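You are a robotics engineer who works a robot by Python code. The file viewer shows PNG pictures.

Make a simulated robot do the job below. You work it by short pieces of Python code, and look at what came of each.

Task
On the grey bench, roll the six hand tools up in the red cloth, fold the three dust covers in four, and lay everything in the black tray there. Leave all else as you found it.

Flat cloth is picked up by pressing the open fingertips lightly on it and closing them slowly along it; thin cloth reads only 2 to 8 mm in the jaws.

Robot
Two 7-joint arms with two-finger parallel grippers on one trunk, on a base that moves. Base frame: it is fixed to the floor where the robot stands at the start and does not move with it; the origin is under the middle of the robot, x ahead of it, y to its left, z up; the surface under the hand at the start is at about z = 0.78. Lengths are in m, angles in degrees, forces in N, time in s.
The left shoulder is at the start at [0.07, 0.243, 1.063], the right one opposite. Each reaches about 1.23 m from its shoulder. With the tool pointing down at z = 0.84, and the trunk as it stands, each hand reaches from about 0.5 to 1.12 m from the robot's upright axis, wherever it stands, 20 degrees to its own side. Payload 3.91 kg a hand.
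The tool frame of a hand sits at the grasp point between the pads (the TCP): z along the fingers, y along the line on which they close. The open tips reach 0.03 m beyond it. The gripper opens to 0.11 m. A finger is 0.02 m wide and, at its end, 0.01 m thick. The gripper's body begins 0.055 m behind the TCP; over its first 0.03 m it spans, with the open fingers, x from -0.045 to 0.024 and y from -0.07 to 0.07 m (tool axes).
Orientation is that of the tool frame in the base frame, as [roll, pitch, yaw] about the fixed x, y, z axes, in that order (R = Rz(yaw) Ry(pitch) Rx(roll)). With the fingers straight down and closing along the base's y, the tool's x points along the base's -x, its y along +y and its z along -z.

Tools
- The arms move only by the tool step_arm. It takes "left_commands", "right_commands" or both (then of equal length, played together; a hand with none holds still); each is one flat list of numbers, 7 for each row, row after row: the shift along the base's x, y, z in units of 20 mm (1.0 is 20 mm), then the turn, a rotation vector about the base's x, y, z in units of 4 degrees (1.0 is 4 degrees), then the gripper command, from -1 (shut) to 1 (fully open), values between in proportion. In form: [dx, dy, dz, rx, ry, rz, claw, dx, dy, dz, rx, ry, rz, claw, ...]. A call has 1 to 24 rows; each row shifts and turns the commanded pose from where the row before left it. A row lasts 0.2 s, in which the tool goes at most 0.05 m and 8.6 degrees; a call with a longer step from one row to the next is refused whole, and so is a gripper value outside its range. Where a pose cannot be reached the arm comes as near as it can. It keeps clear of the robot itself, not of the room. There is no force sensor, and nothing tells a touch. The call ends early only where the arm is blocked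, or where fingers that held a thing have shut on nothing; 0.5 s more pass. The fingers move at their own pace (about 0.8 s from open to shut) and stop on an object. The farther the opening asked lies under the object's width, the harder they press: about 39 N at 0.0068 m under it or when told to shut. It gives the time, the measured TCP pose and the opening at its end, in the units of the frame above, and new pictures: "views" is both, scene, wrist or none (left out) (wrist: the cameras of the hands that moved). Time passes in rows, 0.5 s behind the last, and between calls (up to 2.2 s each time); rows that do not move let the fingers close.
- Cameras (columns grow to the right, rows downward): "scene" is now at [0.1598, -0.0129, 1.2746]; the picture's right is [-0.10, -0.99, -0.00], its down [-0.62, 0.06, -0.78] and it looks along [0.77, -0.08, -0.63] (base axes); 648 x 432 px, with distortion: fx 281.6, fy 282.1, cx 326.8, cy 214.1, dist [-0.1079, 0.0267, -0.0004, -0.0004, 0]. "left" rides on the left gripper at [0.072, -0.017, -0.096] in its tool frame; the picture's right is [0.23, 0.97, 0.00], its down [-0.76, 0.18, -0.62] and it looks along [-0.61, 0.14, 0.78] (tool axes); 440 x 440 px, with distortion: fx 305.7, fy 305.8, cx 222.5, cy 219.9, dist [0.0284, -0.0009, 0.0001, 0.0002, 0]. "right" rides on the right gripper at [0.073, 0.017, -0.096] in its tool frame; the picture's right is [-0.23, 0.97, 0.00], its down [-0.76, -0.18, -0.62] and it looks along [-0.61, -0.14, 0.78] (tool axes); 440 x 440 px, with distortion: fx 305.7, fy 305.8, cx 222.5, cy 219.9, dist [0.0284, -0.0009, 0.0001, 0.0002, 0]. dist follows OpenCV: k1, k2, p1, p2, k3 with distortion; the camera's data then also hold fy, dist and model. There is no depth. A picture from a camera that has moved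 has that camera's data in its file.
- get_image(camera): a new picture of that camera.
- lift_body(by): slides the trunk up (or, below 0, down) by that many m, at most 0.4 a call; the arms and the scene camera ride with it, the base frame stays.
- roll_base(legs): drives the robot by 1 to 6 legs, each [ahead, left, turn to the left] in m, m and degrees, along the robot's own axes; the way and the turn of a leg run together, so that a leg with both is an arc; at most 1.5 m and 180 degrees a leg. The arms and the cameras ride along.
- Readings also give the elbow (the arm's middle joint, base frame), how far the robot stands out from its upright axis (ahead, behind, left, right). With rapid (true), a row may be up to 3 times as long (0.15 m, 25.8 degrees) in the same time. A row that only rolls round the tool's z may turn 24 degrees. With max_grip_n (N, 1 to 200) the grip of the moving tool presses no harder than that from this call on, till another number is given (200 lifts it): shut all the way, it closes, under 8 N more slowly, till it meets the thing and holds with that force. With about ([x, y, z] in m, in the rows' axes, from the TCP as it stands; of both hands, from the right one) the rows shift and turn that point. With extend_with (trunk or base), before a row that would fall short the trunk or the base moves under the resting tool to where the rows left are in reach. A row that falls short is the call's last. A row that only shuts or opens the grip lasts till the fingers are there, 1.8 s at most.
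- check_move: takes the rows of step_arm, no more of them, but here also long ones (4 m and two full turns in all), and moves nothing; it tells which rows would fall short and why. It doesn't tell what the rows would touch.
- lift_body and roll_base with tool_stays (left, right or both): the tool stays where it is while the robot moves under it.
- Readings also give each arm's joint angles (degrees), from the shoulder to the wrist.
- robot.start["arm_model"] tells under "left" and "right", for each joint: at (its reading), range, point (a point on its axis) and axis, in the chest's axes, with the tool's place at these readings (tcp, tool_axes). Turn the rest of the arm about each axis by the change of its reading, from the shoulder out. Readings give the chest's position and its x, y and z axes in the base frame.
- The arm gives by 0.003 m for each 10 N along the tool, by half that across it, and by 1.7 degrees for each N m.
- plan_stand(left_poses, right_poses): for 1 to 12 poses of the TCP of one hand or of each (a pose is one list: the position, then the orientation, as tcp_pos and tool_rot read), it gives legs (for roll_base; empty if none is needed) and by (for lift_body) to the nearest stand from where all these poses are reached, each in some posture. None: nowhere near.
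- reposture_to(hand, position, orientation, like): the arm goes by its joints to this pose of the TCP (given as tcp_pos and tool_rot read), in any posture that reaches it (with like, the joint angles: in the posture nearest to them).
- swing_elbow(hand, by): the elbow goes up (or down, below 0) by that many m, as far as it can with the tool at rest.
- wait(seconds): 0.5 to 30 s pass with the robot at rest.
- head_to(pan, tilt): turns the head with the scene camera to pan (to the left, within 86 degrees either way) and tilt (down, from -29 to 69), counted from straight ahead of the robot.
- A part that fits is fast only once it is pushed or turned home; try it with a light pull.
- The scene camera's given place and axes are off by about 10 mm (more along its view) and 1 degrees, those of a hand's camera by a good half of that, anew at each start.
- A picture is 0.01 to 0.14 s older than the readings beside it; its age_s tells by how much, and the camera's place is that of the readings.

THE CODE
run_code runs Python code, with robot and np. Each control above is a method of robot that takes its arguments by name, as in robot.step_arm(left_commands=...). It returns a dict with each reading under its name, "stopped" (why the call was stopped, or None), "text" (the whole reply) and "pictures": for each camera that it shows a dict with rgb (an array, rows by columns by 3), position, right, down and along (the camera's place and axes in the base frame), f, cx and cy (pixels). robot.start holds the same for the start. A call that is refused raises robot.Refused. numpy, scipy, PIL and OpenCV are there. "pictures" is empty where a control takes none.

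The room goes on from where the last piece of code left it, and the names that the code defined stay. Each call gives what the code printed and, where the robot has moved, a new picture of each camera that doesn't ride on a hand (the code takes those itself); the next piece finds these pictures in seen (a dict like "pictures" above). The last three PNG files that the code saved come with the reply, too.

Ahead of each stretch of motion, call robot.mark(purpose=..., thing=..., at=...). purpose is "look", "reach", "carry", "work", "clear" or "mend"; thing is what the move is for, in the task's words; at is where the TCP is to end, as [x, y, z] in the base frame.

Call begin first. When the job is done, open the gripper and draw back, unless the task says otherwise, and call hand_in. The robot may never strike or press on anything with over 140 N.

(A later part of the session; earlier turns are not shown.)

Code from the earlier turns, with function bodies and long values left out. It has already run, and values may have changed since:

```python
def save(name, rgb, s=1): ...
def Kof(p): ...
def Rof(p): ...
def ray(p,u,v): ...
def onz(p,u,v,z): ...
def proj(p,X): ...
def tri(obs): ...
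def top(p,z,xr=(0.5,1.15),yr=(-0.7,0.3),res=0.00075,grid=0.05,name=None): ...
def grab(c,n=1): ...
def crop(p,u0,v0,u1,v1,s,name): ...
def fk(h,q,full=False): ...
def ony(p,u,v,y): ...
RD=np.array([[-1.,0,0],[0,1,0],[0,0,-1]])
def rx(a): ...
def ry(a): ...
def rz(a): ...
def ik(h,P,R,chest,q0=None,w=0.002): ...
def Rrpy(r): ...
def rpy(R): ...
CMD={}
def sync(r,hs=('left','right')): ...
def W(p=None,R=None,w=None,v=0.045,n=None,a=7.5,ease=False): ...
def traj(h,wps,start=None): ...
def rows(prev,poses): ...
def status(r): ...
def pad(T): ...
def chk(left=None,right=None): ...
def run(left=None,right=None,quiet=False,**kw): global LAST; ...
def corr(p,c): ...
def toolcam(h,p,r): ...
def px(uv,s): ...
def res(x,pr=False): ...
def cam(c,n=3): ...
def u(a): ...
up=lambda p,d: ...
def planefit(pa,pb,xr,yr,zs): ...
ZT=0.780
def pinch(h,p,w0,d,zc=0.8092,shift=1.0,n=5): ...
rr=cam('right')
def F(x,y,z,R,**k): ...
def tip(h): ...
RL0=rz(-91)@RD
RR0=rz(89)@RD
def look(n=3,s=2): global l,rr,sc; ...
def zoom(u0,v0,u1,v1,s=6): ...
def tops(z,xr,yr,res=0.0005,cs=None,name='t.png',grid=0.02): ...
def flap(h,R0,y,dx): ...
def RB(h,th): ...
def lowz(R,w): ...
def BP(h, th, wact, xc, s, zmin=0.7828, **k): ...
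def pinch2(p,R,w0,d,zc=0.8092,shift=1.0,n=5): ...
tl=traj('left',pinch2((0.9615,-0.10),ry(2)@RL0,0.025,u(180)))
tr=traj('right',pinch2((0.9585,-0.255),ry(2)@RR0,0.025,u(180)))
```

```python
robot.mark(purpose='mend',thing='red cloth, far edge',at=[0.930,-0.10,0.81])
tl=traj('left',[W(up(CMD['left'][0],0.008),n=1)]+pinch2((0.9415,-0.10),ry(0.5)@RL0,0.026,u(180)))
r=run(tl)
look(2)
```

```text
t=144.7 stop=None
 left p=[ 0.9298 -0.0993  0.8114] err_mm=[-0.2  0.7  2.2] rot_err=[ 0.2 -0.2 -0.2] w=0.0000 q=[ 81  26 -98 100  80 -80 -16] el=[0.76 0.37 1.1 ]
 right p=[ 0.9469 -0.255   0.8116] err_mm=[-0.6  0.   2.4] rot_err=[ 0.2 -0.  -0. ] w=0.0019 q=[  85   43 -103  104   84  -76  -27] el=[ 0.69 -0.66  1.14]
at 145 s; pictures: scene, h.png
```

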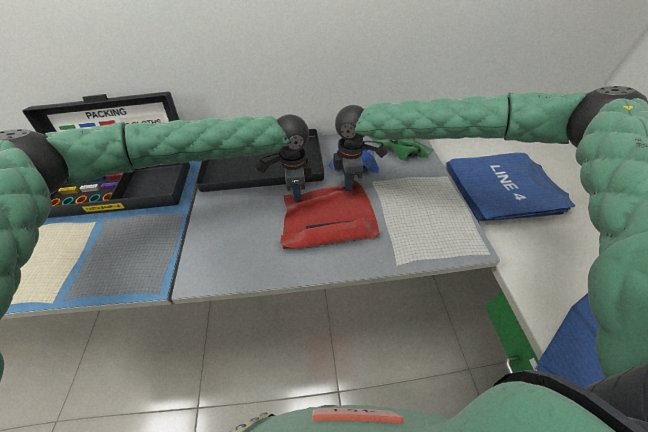

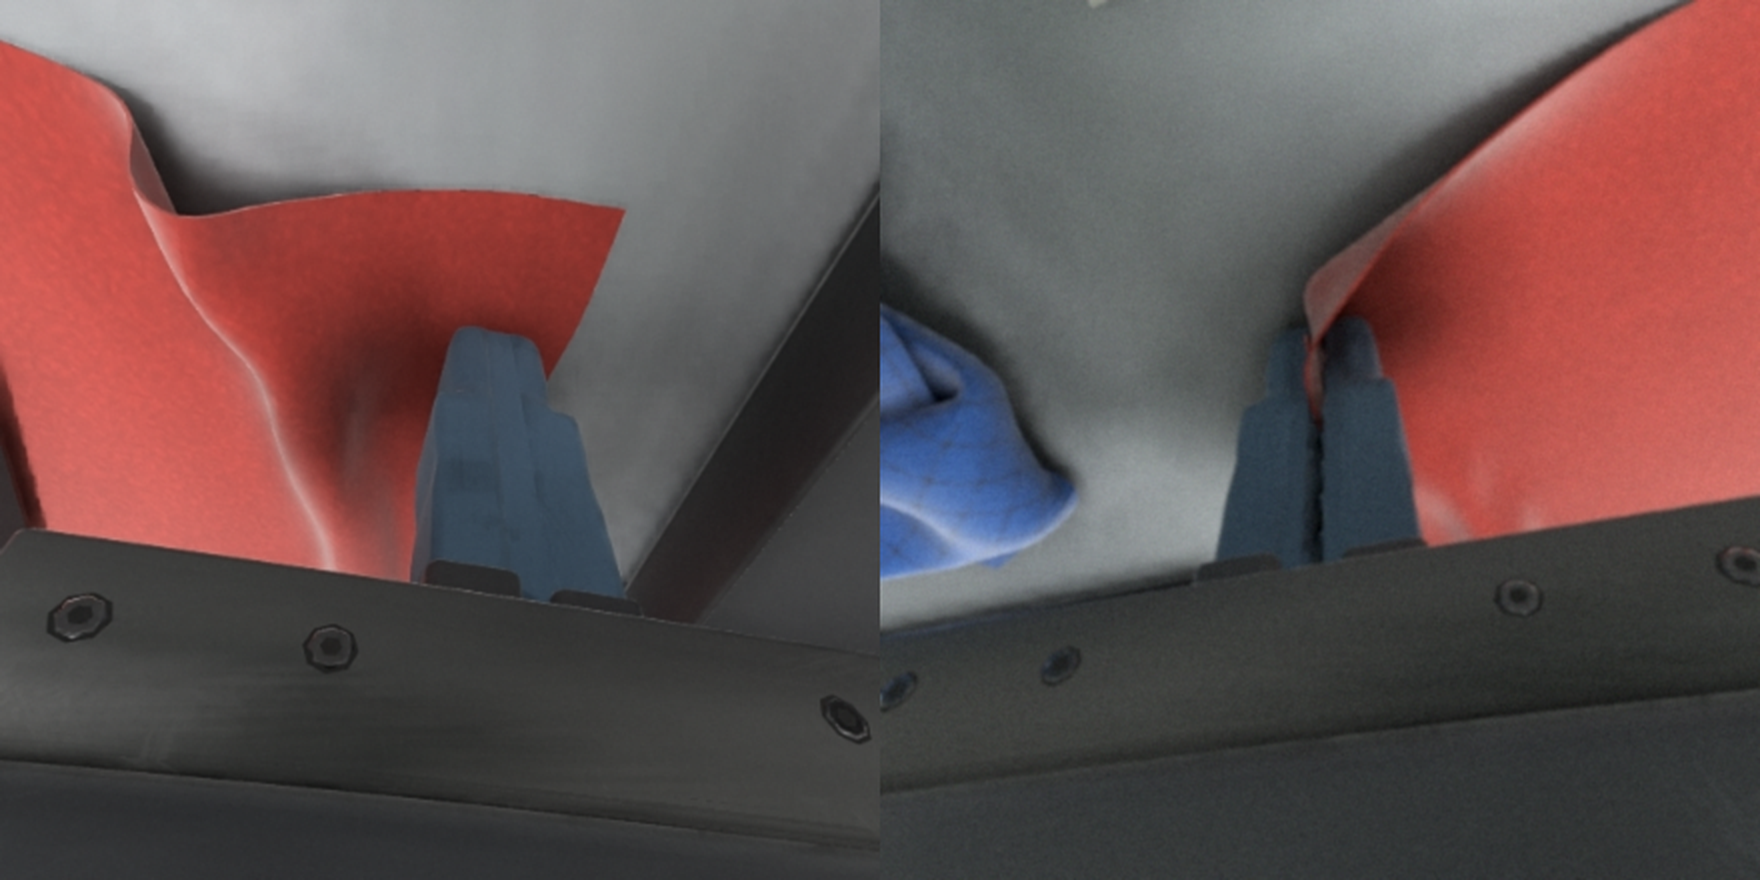

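```python
robot.mark(purpose='mend',thing='red cloth, far edge',at=[0.921,-0.085,0.81])
tl=traj('left',[W(up(CMD['left'][0],0.008),n=1)]+pinch2((0.9205,-0.085),RL0,0.032,u(180),shift=0))
r=run(tl)
look(2)
```

```text
t=148.9 stop=None
 left p=[ 0.9196 -0.0838  0.8114] err_mm=[-0.9  1.2  2.2] rot_err=[-0.2  0.2 -0.3] w=0.0019 q=[ 81  28 -98 103  79 -80 -15] el=[0.76 0.38 1.1 ]
 right p=[ 0.9469 -0.255   0.8116] err_mm=[-0.6  0.   2.4] rot_err=[ 0.2 -0.  -0. ] w=0.0019 q=[  85   43 -103  104   84  -76  -27] el=[ 0.69 -0.66  1.14]
at 149 s; pictures: scene, h.png
```

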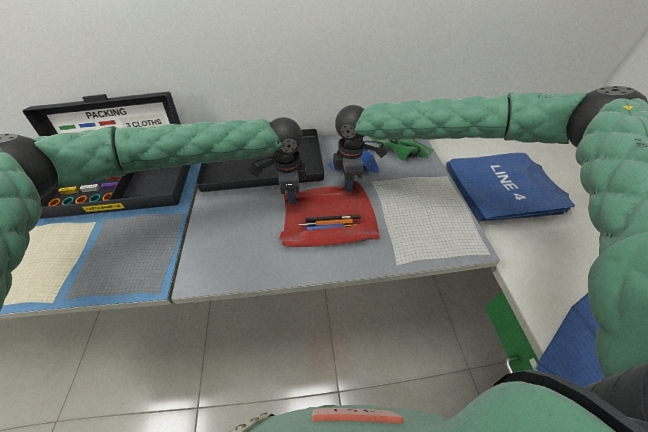

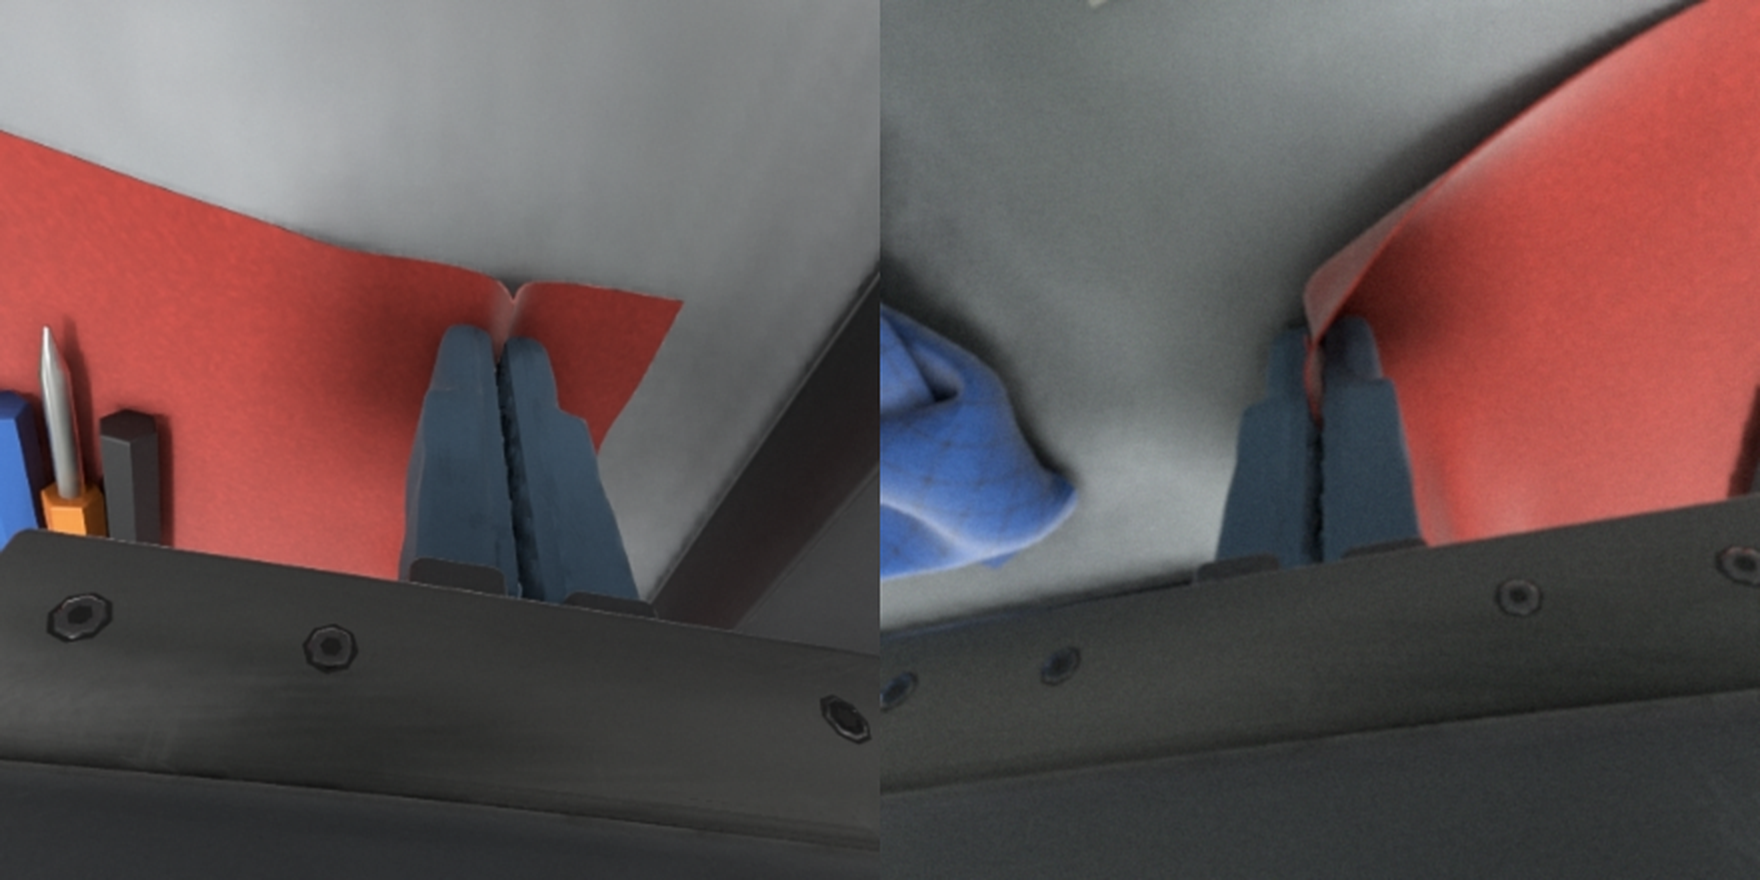

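```python
zoom(250,160,430,300); tops(ZT+0.007,(0.72,1.0),(-0.34,-0.0),res=0.00055)
```

```text
at 149 s; pictures: z.png, t.png
```

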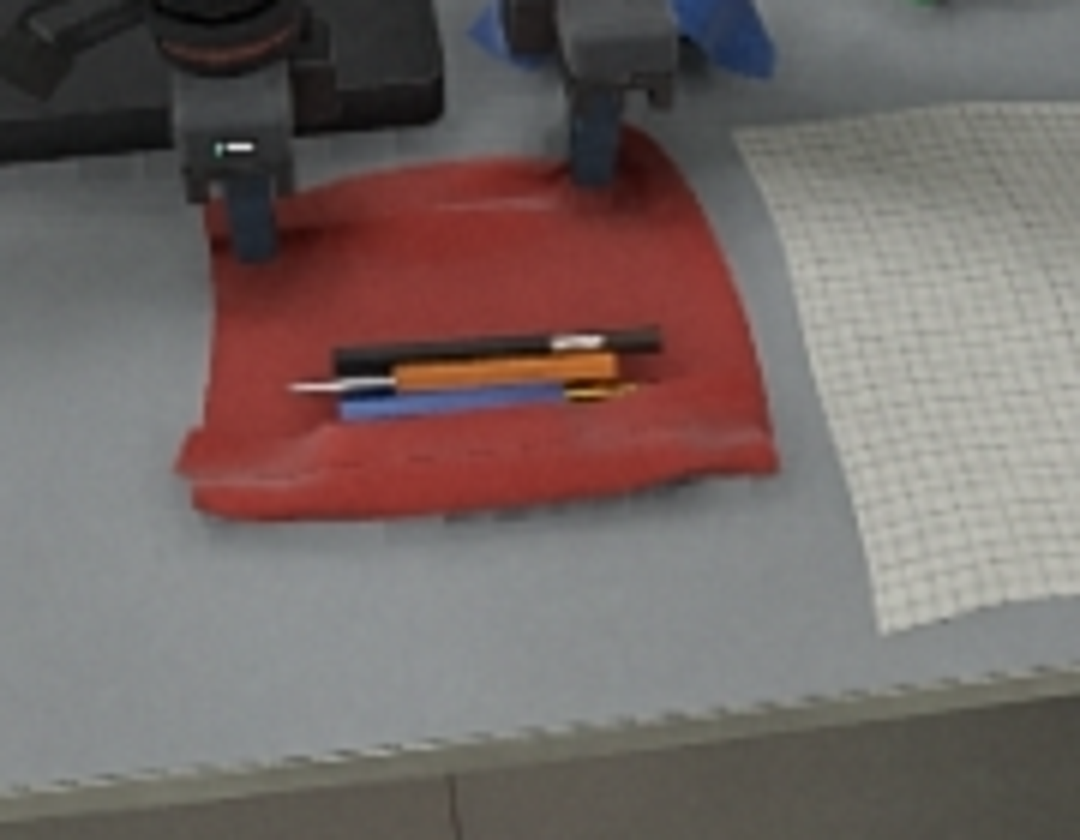

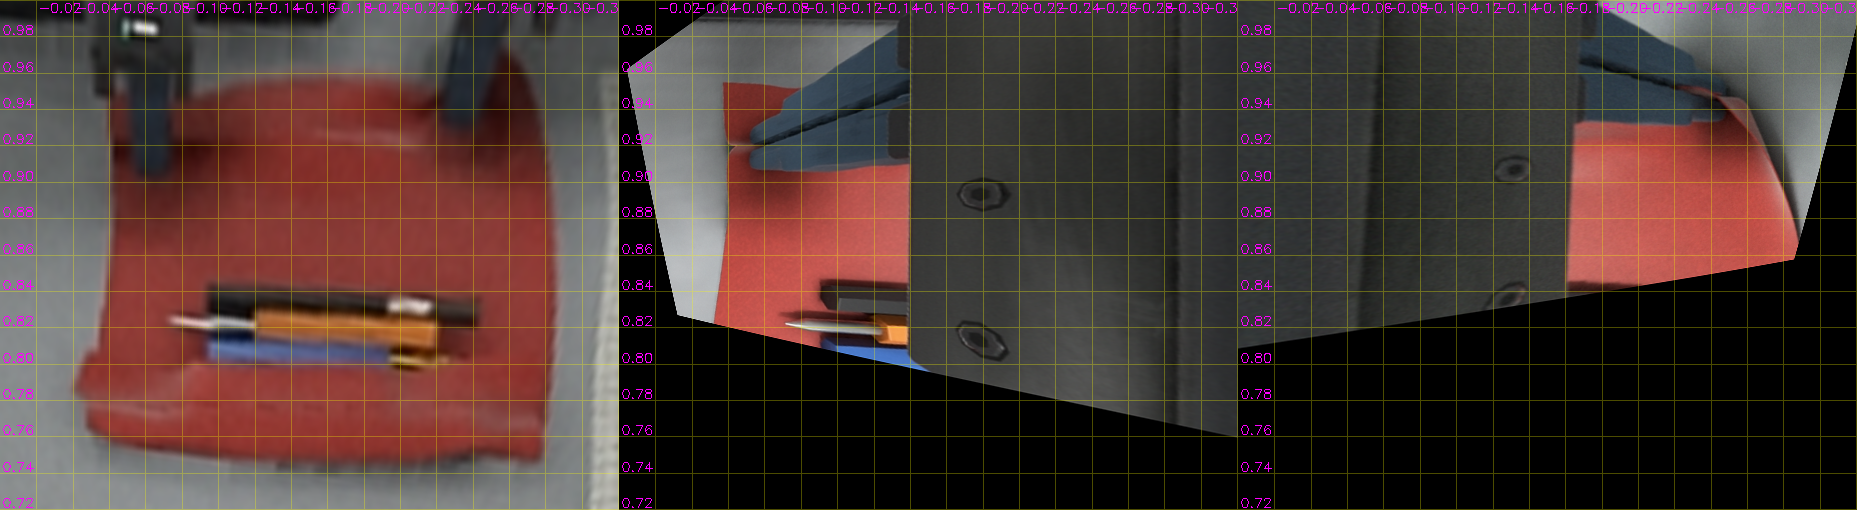

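```python
RS=rz(-92.5)@RD
robot.mark(purpose='mend',thing='tools in the red cloth',at=[0.778,-0.176,0.813])
p0=CMD['left'][0]
tl=traj('left',[W(up(p0,0.005),w=0.014,n=1),W(n=1),W(up(p0,0.03),w=0.03,n=2),W([0.797,-0.174,0.84],RS,0.108,n=5),W([0.7945,-0.176,0.8132],n=3),W(w=0.088,n=2)])
r=run(tl,quiet=True)
tl=traj('left',[W([0.7785,-0.176,0.8132],w=0.053,n=10),W(n=3)])
r=run(tl,max_grip_n=12)
look(2); zoom(250,160,430,300)
```

```text
t=156.3 stop=None
 left p=[ 0.7781 -0.175   0.8136] err_mm=[-0.4  1.   0.4] rot_err=[0.2 0.1 0.1] w=0.0529 q=[  80   21 -100  114   76  -82    3] el=[0.78 0.32 1.09]
 right p=[ 0.9469 -0.2551  0.8116] err_mm=[-0.6 -0.1  2.4] rot_err=[ 0.2 -0.  -0. ] w=0.0019 q=[  85   43 -103  104   84  -76  -27] el=[ 0.69 -0.66  1.14]
at 157 s; pictures: scene, h.png, z.png
```

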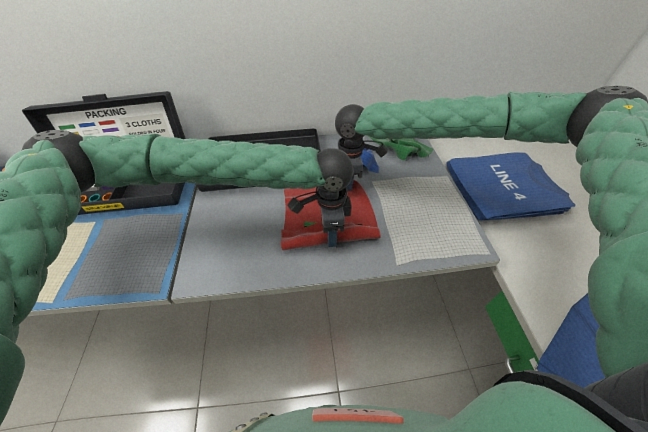

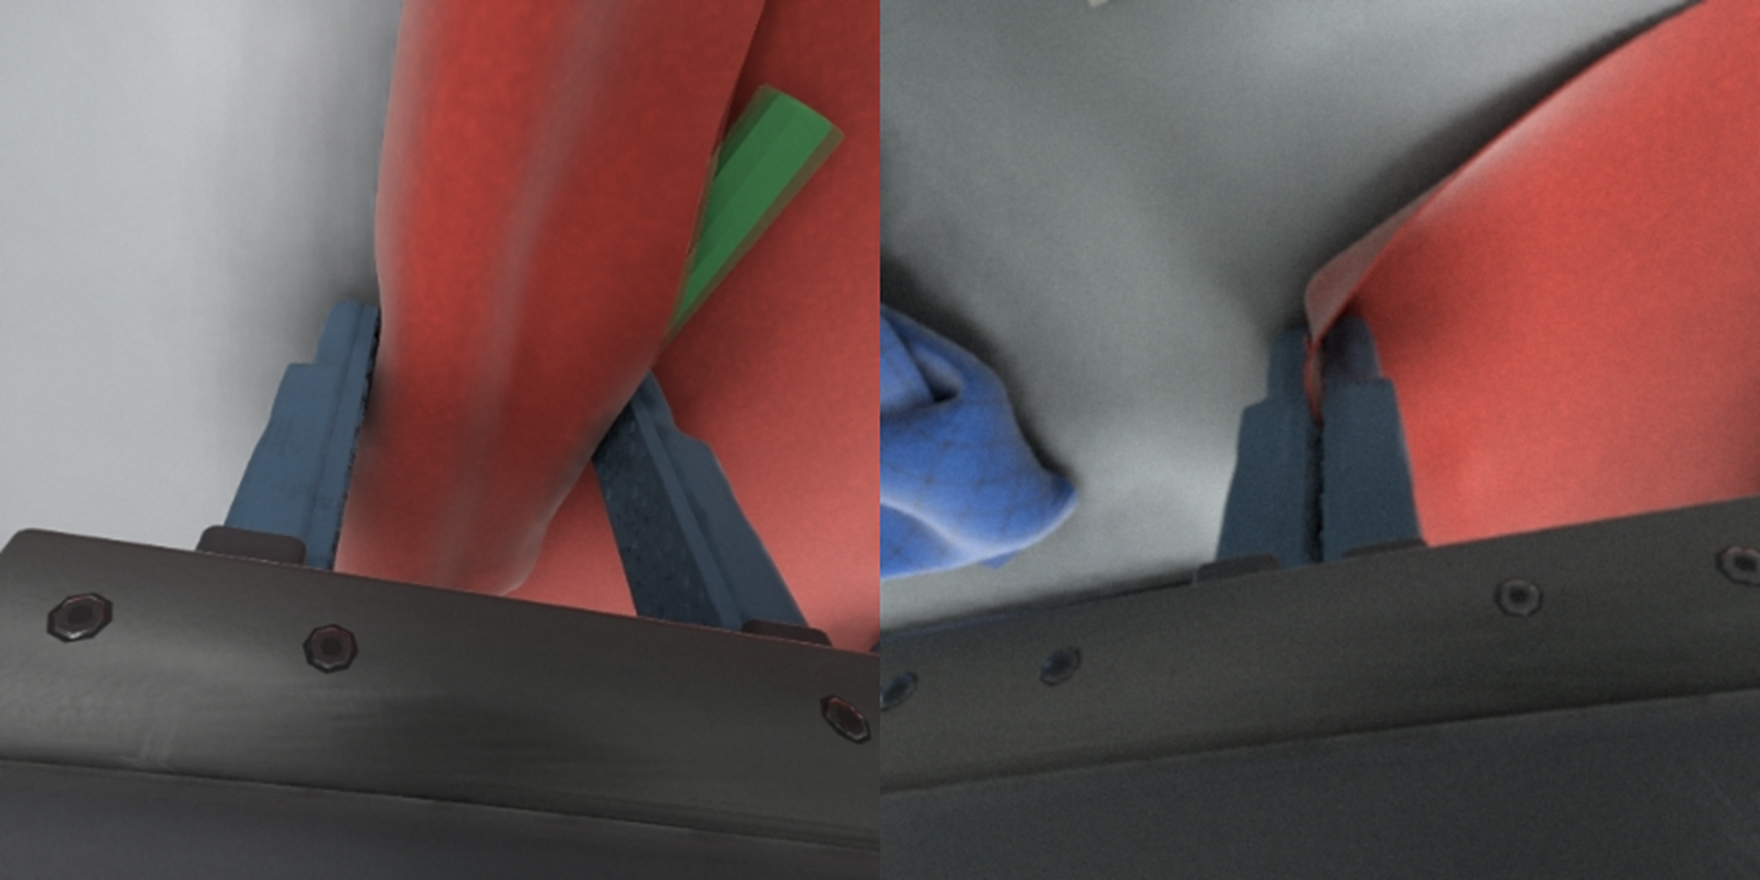

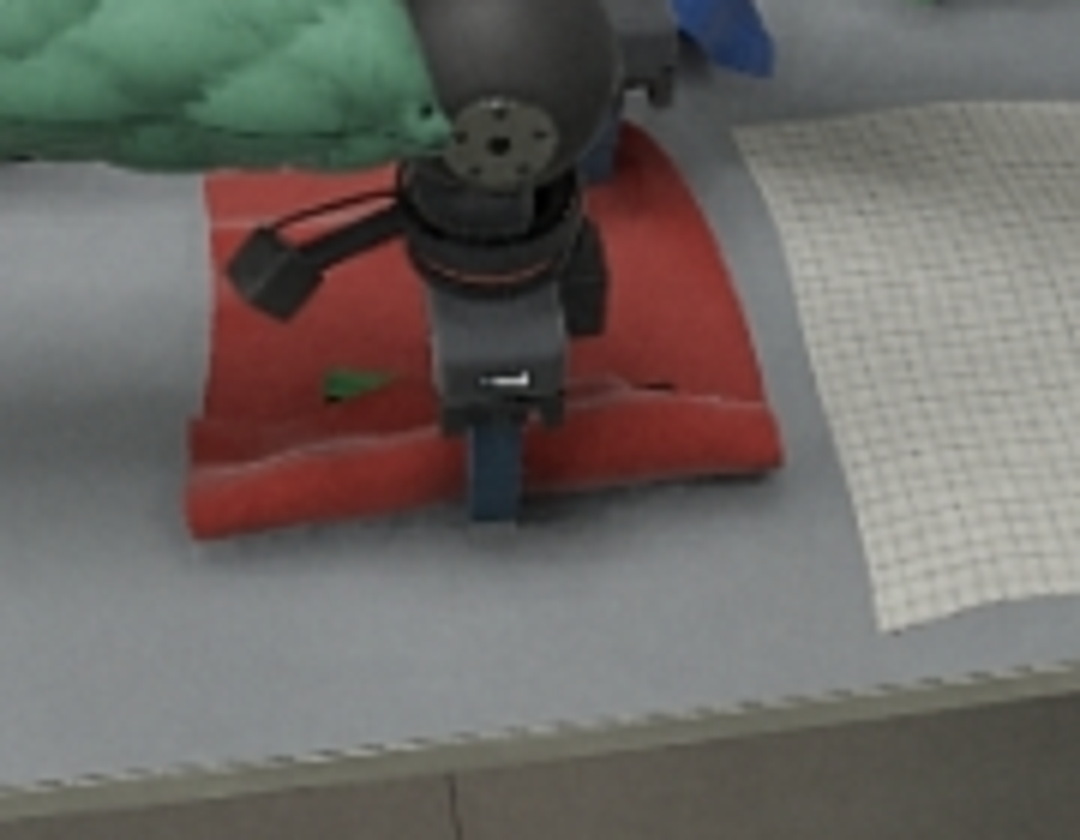

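```python
look(2); zoom(250,160,430,300); tops(ZT+0.02,(0.72,1.0),(-0.34,-0.0),res=0.00055)
r=robot.get_image(camera='left'); print(r['text'][:400])
```

```text
taken
at 157 s; pictures: h.png, z.png, t.png
```

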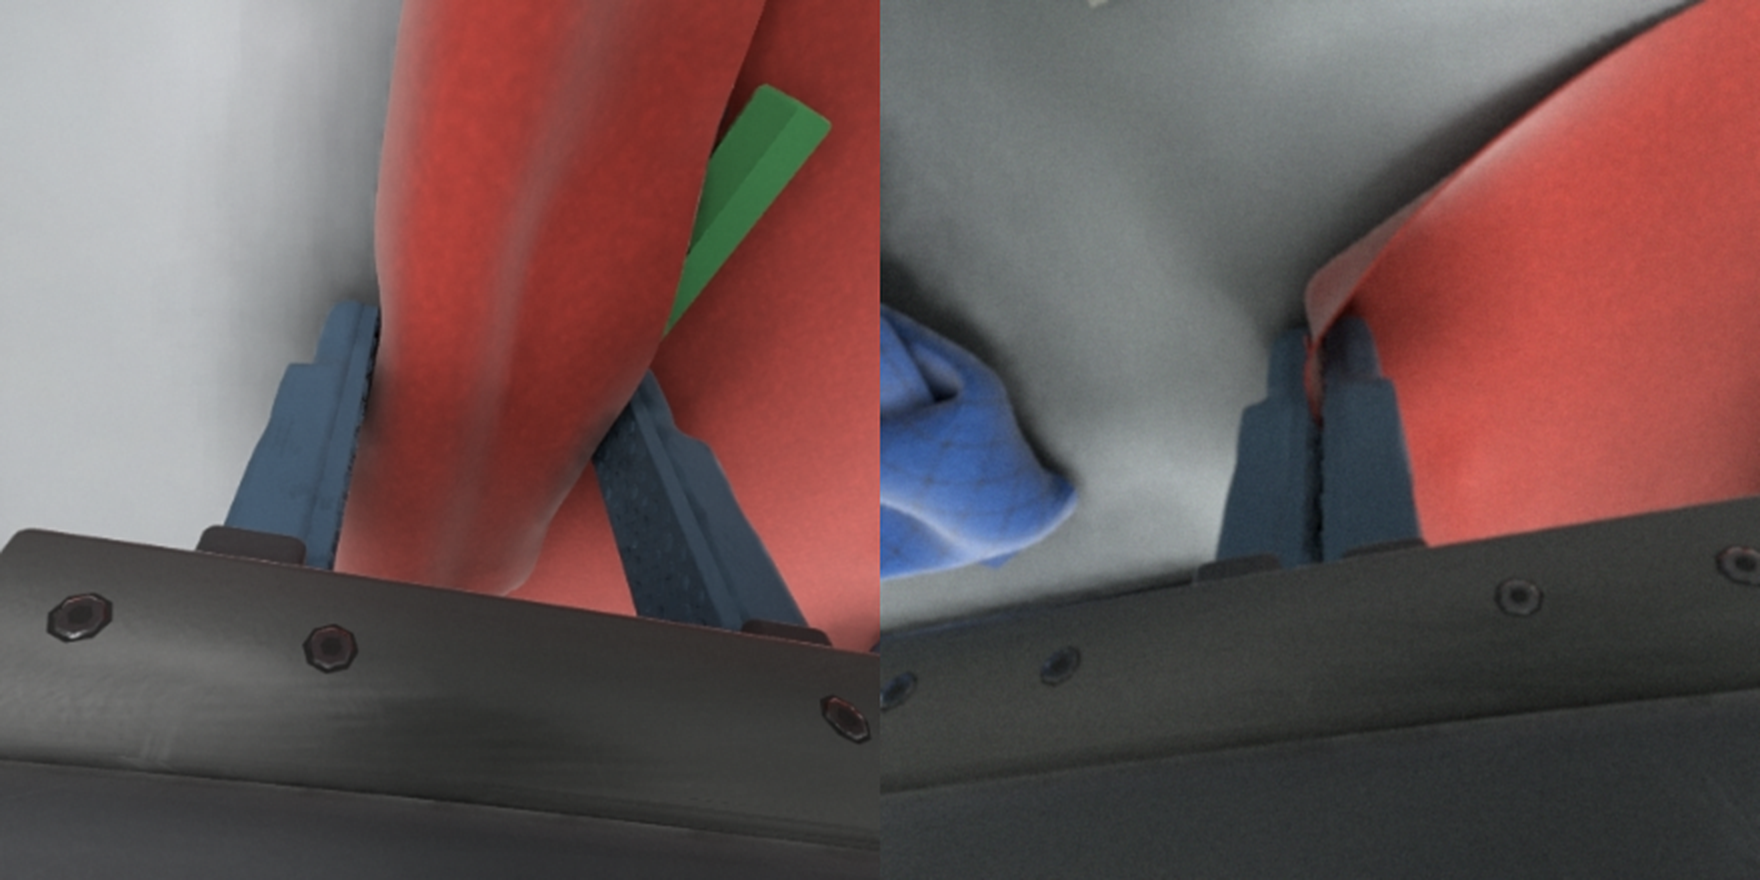

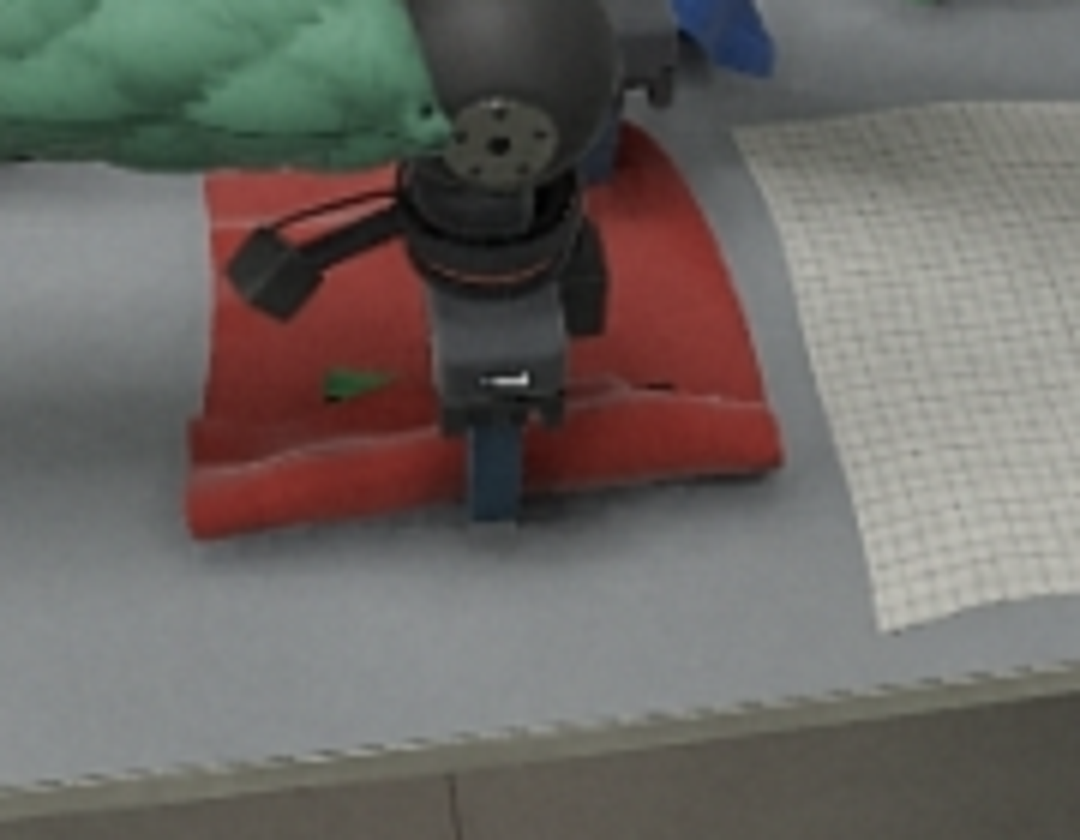

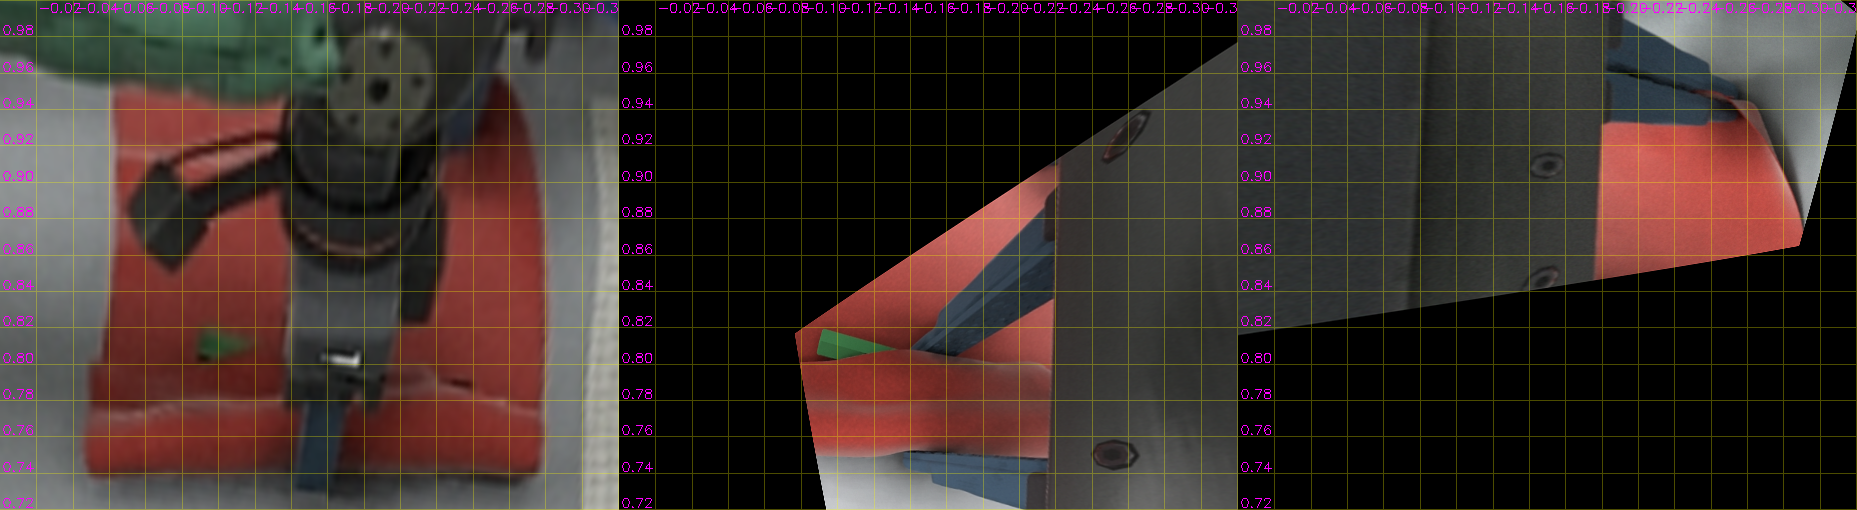

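```python
robot.mark(purpose='reach',thing='red cloth, far edge',at=[0.915,-0.092,0.81])
tl=traj('left',[W([0.7815,-0.176,0.8135],w=0.061,n=3),W([0.7825,-0.176,0.8145],w=0.068,n=2),W(n=1),W([0.7825,-0.176,0.858],n=4),W([0.92,-0.097,0.848],RL0,0.03,n=5),W([0.93,-0.092,0.83],n=2)])
r=run(tl,max_grip_n=200)
look(2); zoom(250,160,430,300); tops(ZT+0.001,(0.72,1.0),(-0.34,-0.0),res=0.00055)
```

```text
t=161.1 stop=None
 left p=[ 0.9295 -0.0905  0.8305] err_mm=[-0.5  1.5  0.5] rot_err=[-0.1  0.1 -0.2] w=0.0297 q=[ 82  27 -98 102  81 -80 -16] el=[0.76 0.38 1.12]
 right p=[ 0.947  -0.255   0.8116] err_mm=[-0.5  0.   2.4] rot_err=[ 0.2 -0.  -0. ] w=0.0019 q=[  85   43 -103  104   84  -76  -27] el=[ 0.69 -0.66  1.14]
at 161 s; pictures: scene, h.png, z.png, t.png
```

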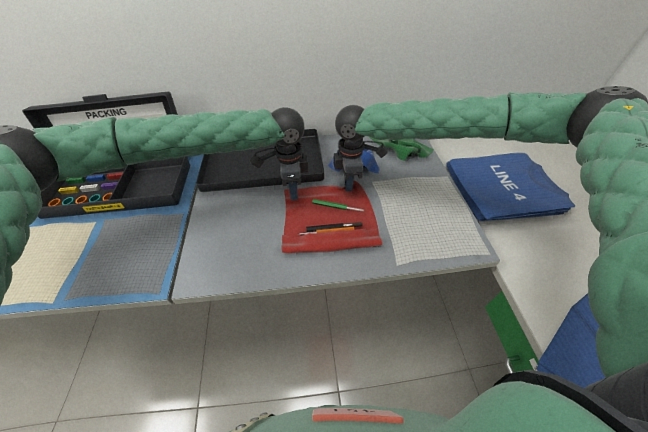

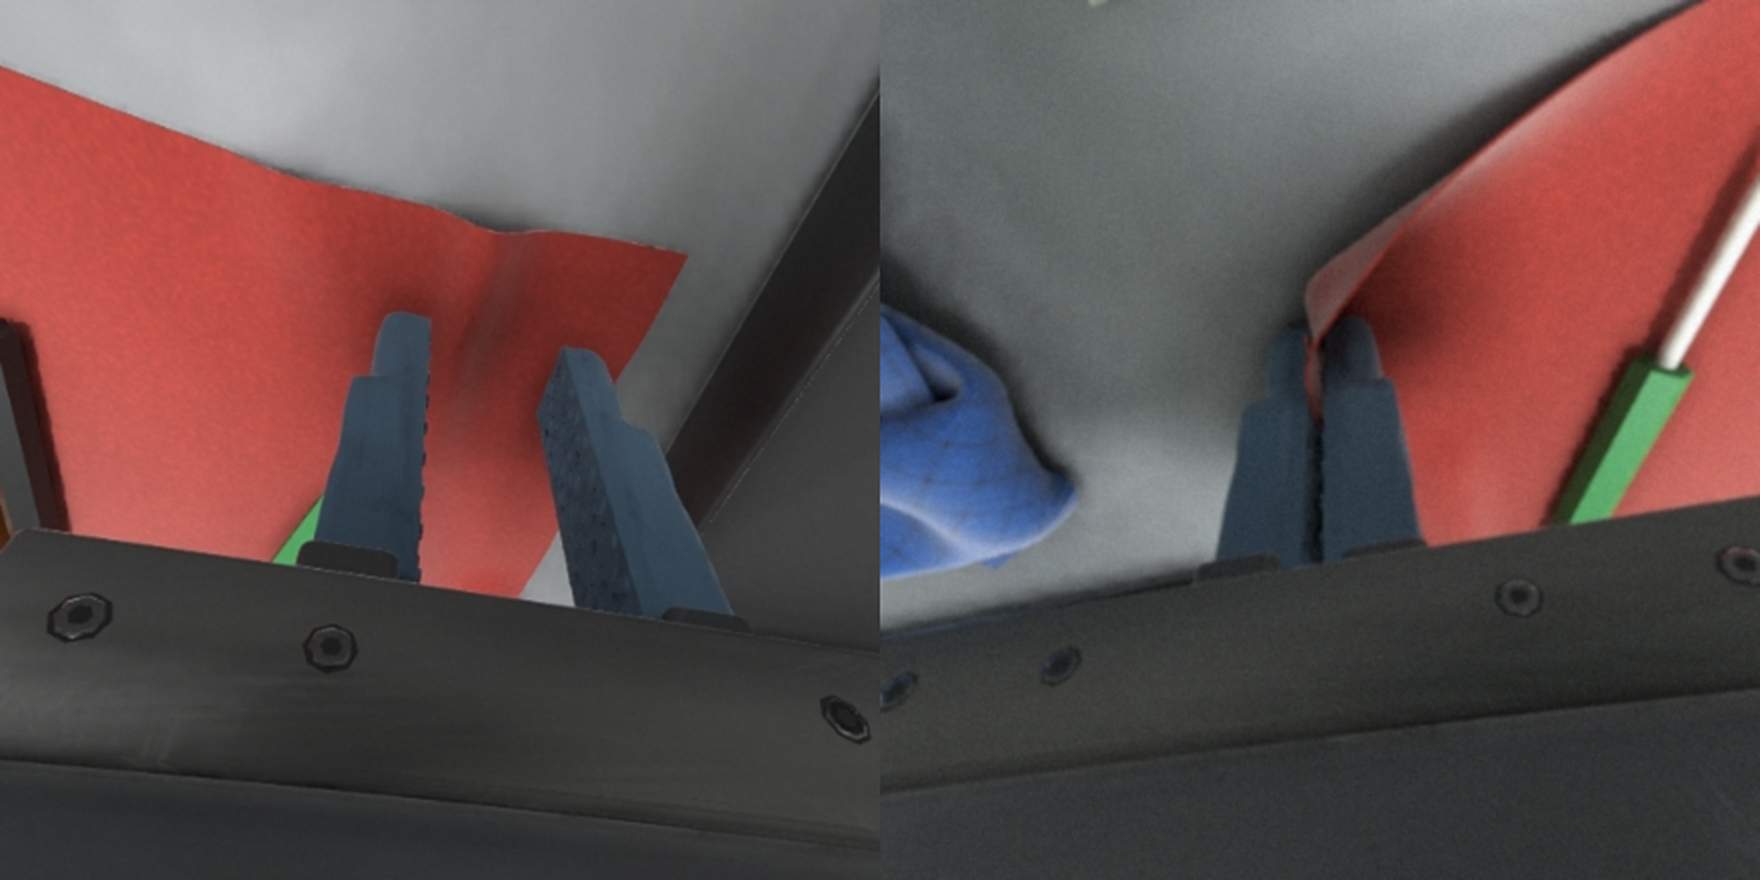

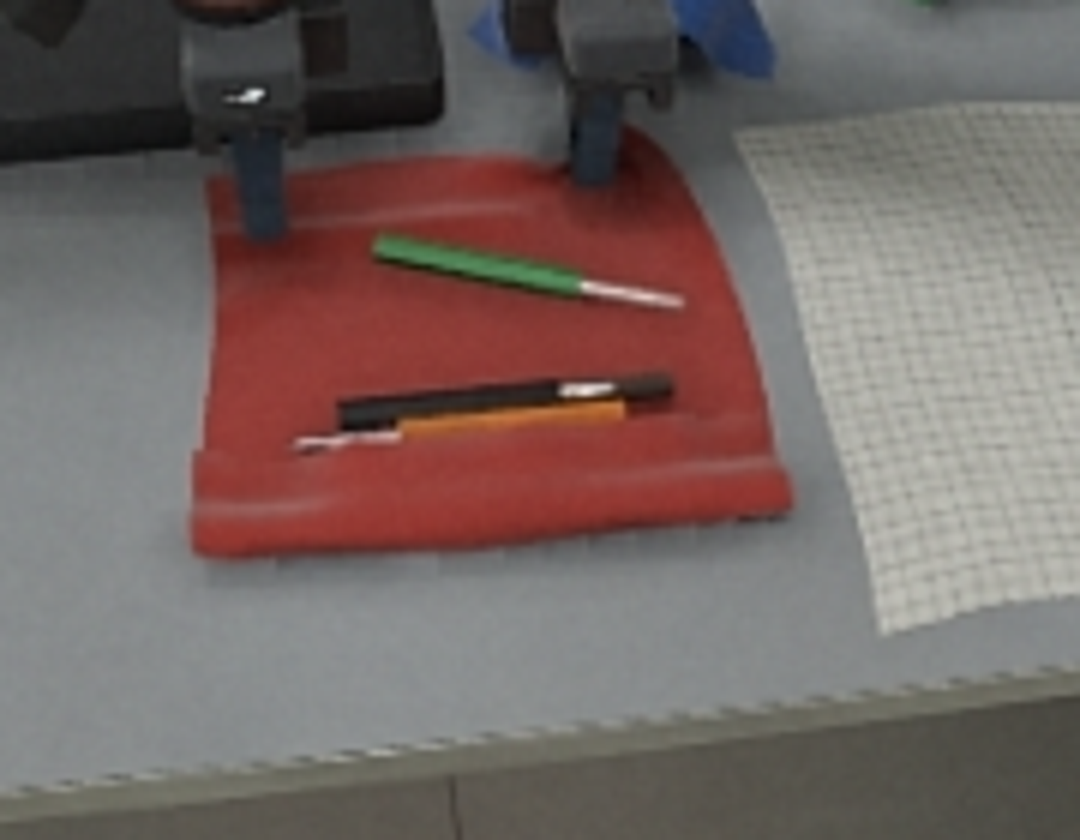

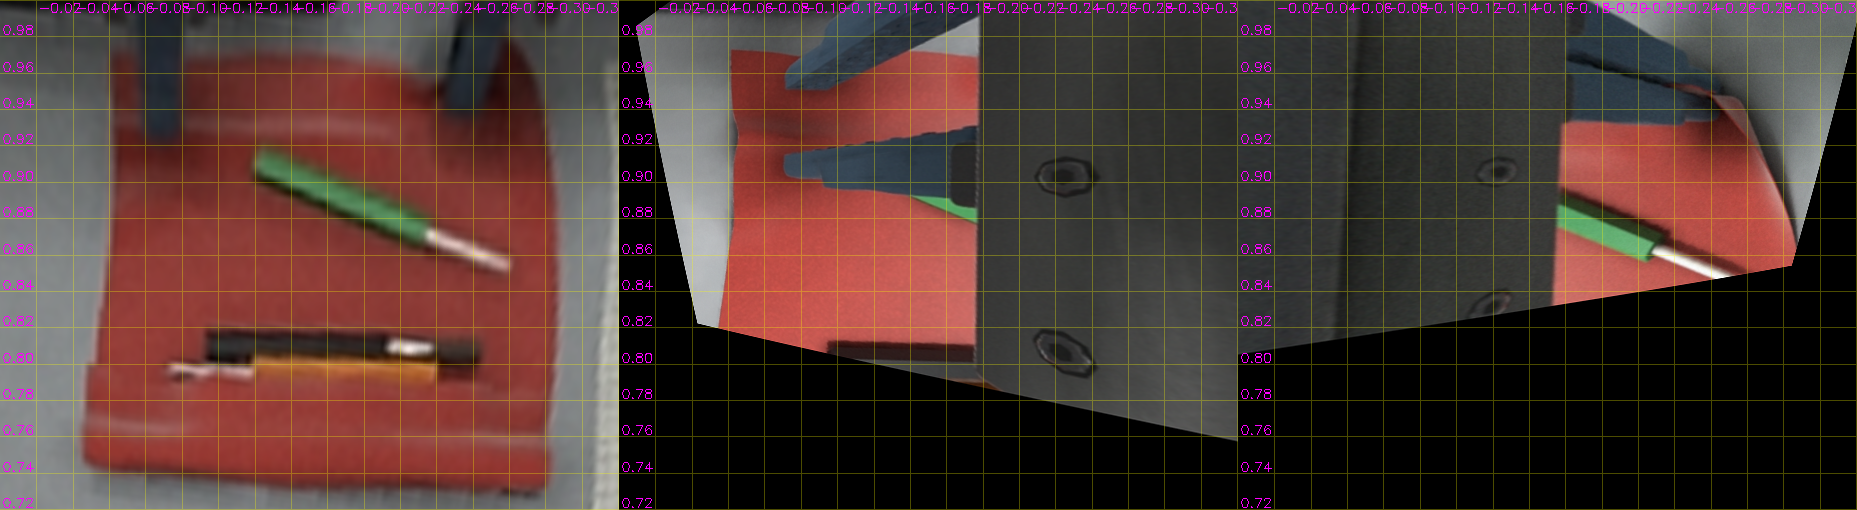

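```python
zc_=0.788
j=onz(rr,*px((1668-880,368),2),zc_); k=onz(rr,*px((1584-880,520),2),zc_); t=onz(rr,*px((1756-880,195),2),zc_)
sb=onz(sc,250+378/6-0.5,160+246/6-0.5,zc_); sj=onz(sc,250+581/6-0.5,160+285/6-0.5,zc_); st=onz(sc,250+683/6-0.5,160+302/6-0.5,zc_)
print(j,k,t,sb,sj,st)
ang=np.degrees(np.arctan2(*(st-sb)[[1,0]])); print(ang,np.degrees(np.arctan2(*(t-k)[[1,0]])))
gp=j-0.066*u(ang); print(gp)
Rg=rz(ang+90)@rx(-20)@rz(-90)@RD
fr=tip('right'); Rr2=rx(18)@RR0
tl=traj('left',[F(gp[0],gp[1],0.812,Rg,w=0.028,n=5)])
tr=traj('right',[F(fr[0],fr[1],0.787,Rr2,n=3)])
chk(tl+traj('left',[F(gp[0],gp[1],0.786,Rg,n=2)],tl[-1]),tr)
```

```text
[ 0.86625321 -0.23370537  0.788     ] [ 0.88594064 -0.18472747  0.788     ] [ 0.85288256 -0.27187996  0.788     ] [ 0.90460528 -0.14149075  0.788     ] [ 0.86564224 -0.23308022  0.788     ] [ 0.84824015 -0.27818485  0.788     ]
-112.40855618498553 -110.77238918830493
[ 0.89141297 -0.17268909  0.788     ]
every row is in reach
at 161 s; pictures: scene
```

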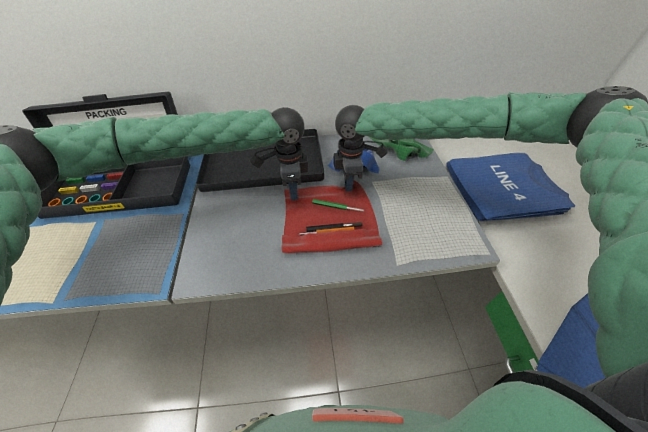

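```python
robot.mark(purpose='mend',thing='green hand tool',at=[0.895,-0.163,0.815])
ang=-111.8; Rg=rz(ang+90)@rx(-20)@rz(-90)@RD
tl=traj('left',[F(gp[0],gp[1]+0.004,0.812,Rg,w=0.028,n=5),F(gp[0],gp[1],0.7868,Rg,n=3),W(n=1),W(w=0.0,n=1),W(n=3)])
tr=traj('right',[F(fr[0],fr[1],0.7855,Rr2,n=3)])
r=run(tl,tr[:3]+[tr[-1]]*(len(tl)-3),quiet=True) if False else None
r=run(tl[:9],tr); 
r=run(tl[9:],max_grip_n=12)
assert r['left_width']>0.011
Rp=rz(-1.5)@rx(-20)@rz(-90)@RD
tl=traj('left',[F(gp[0]-0.004,gp[1],0.805,Rg,n=2),F(0.803,-0.150,0.814,Rp,n=4),F(0.800,-0.149,0.806,Rp,n=2)])
r=run(tl)
look(2); tops(ZT+0.011,(0.72,0.92),(-0.3,-0.06),res=0.0004)
```

```text
t=163.7 stop=None
 left p=[ 0.8942 -0.1618  0.816 ] err_mm=[-1.   1.4  1. ] rot_err=[-0.1  0.2 -0.2] w=0.0297 q=[ 75  27 -91 102  88 -69 -39] el=[0.75 0.37 1.06]
 right p=[ 0.9453 -0.2637  0.8133] err_mm=[-1.2  0.6 -0.7] rot_err=[-0.1  0.1 -0.2] w=0.0019 q=[ 81  50 -98 105  90 -62 -35] el=[ 0.64 -0.71  1.12]
t=166.2 stop=None
 left p=[ 0.8946 -0.1619  0.8157] err_mm=[-0.6  1.3  0.7] rot_err=[ 0.1  0.3 -0.2] w=0.0132 q=[ 75  26 -91 102  88 -69 -39] el=[0.75 0.37 1.06]
 right p=[ 0.9453 -0.2638  0.8134] err_mm=[-1.2  0.5 -0.6] rot_err=[-0.1  0.2 -0.2] w=0.0019 q=[ 81  50 -98 105  90 -62 -35] el=[ 0.64 -0.71  1.12]
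t=168.2 stop=None
 left p=[ 0.7991 -0.1373  0.8346] err_mm=[-1.2  1.4  0.4] rot_err=[ 0.2  0.3 -0.1] w=0.0132 q=[ 75  33 -93 118  75 -67  -6] el=[0.73 0.42 1.06]
 right p=[ 0.9453 -0.2637  0.8134] err_mm=[-1.2  0.6 -0.6] rot_err=[-0.1  0.2 -0.2] w=0.0019 q=[ 81  50 -98 105  90 -62 -35] el=[ 0.64 -0.71  1.12]
at 168 s; pictures: scene, h.png, t.png
```

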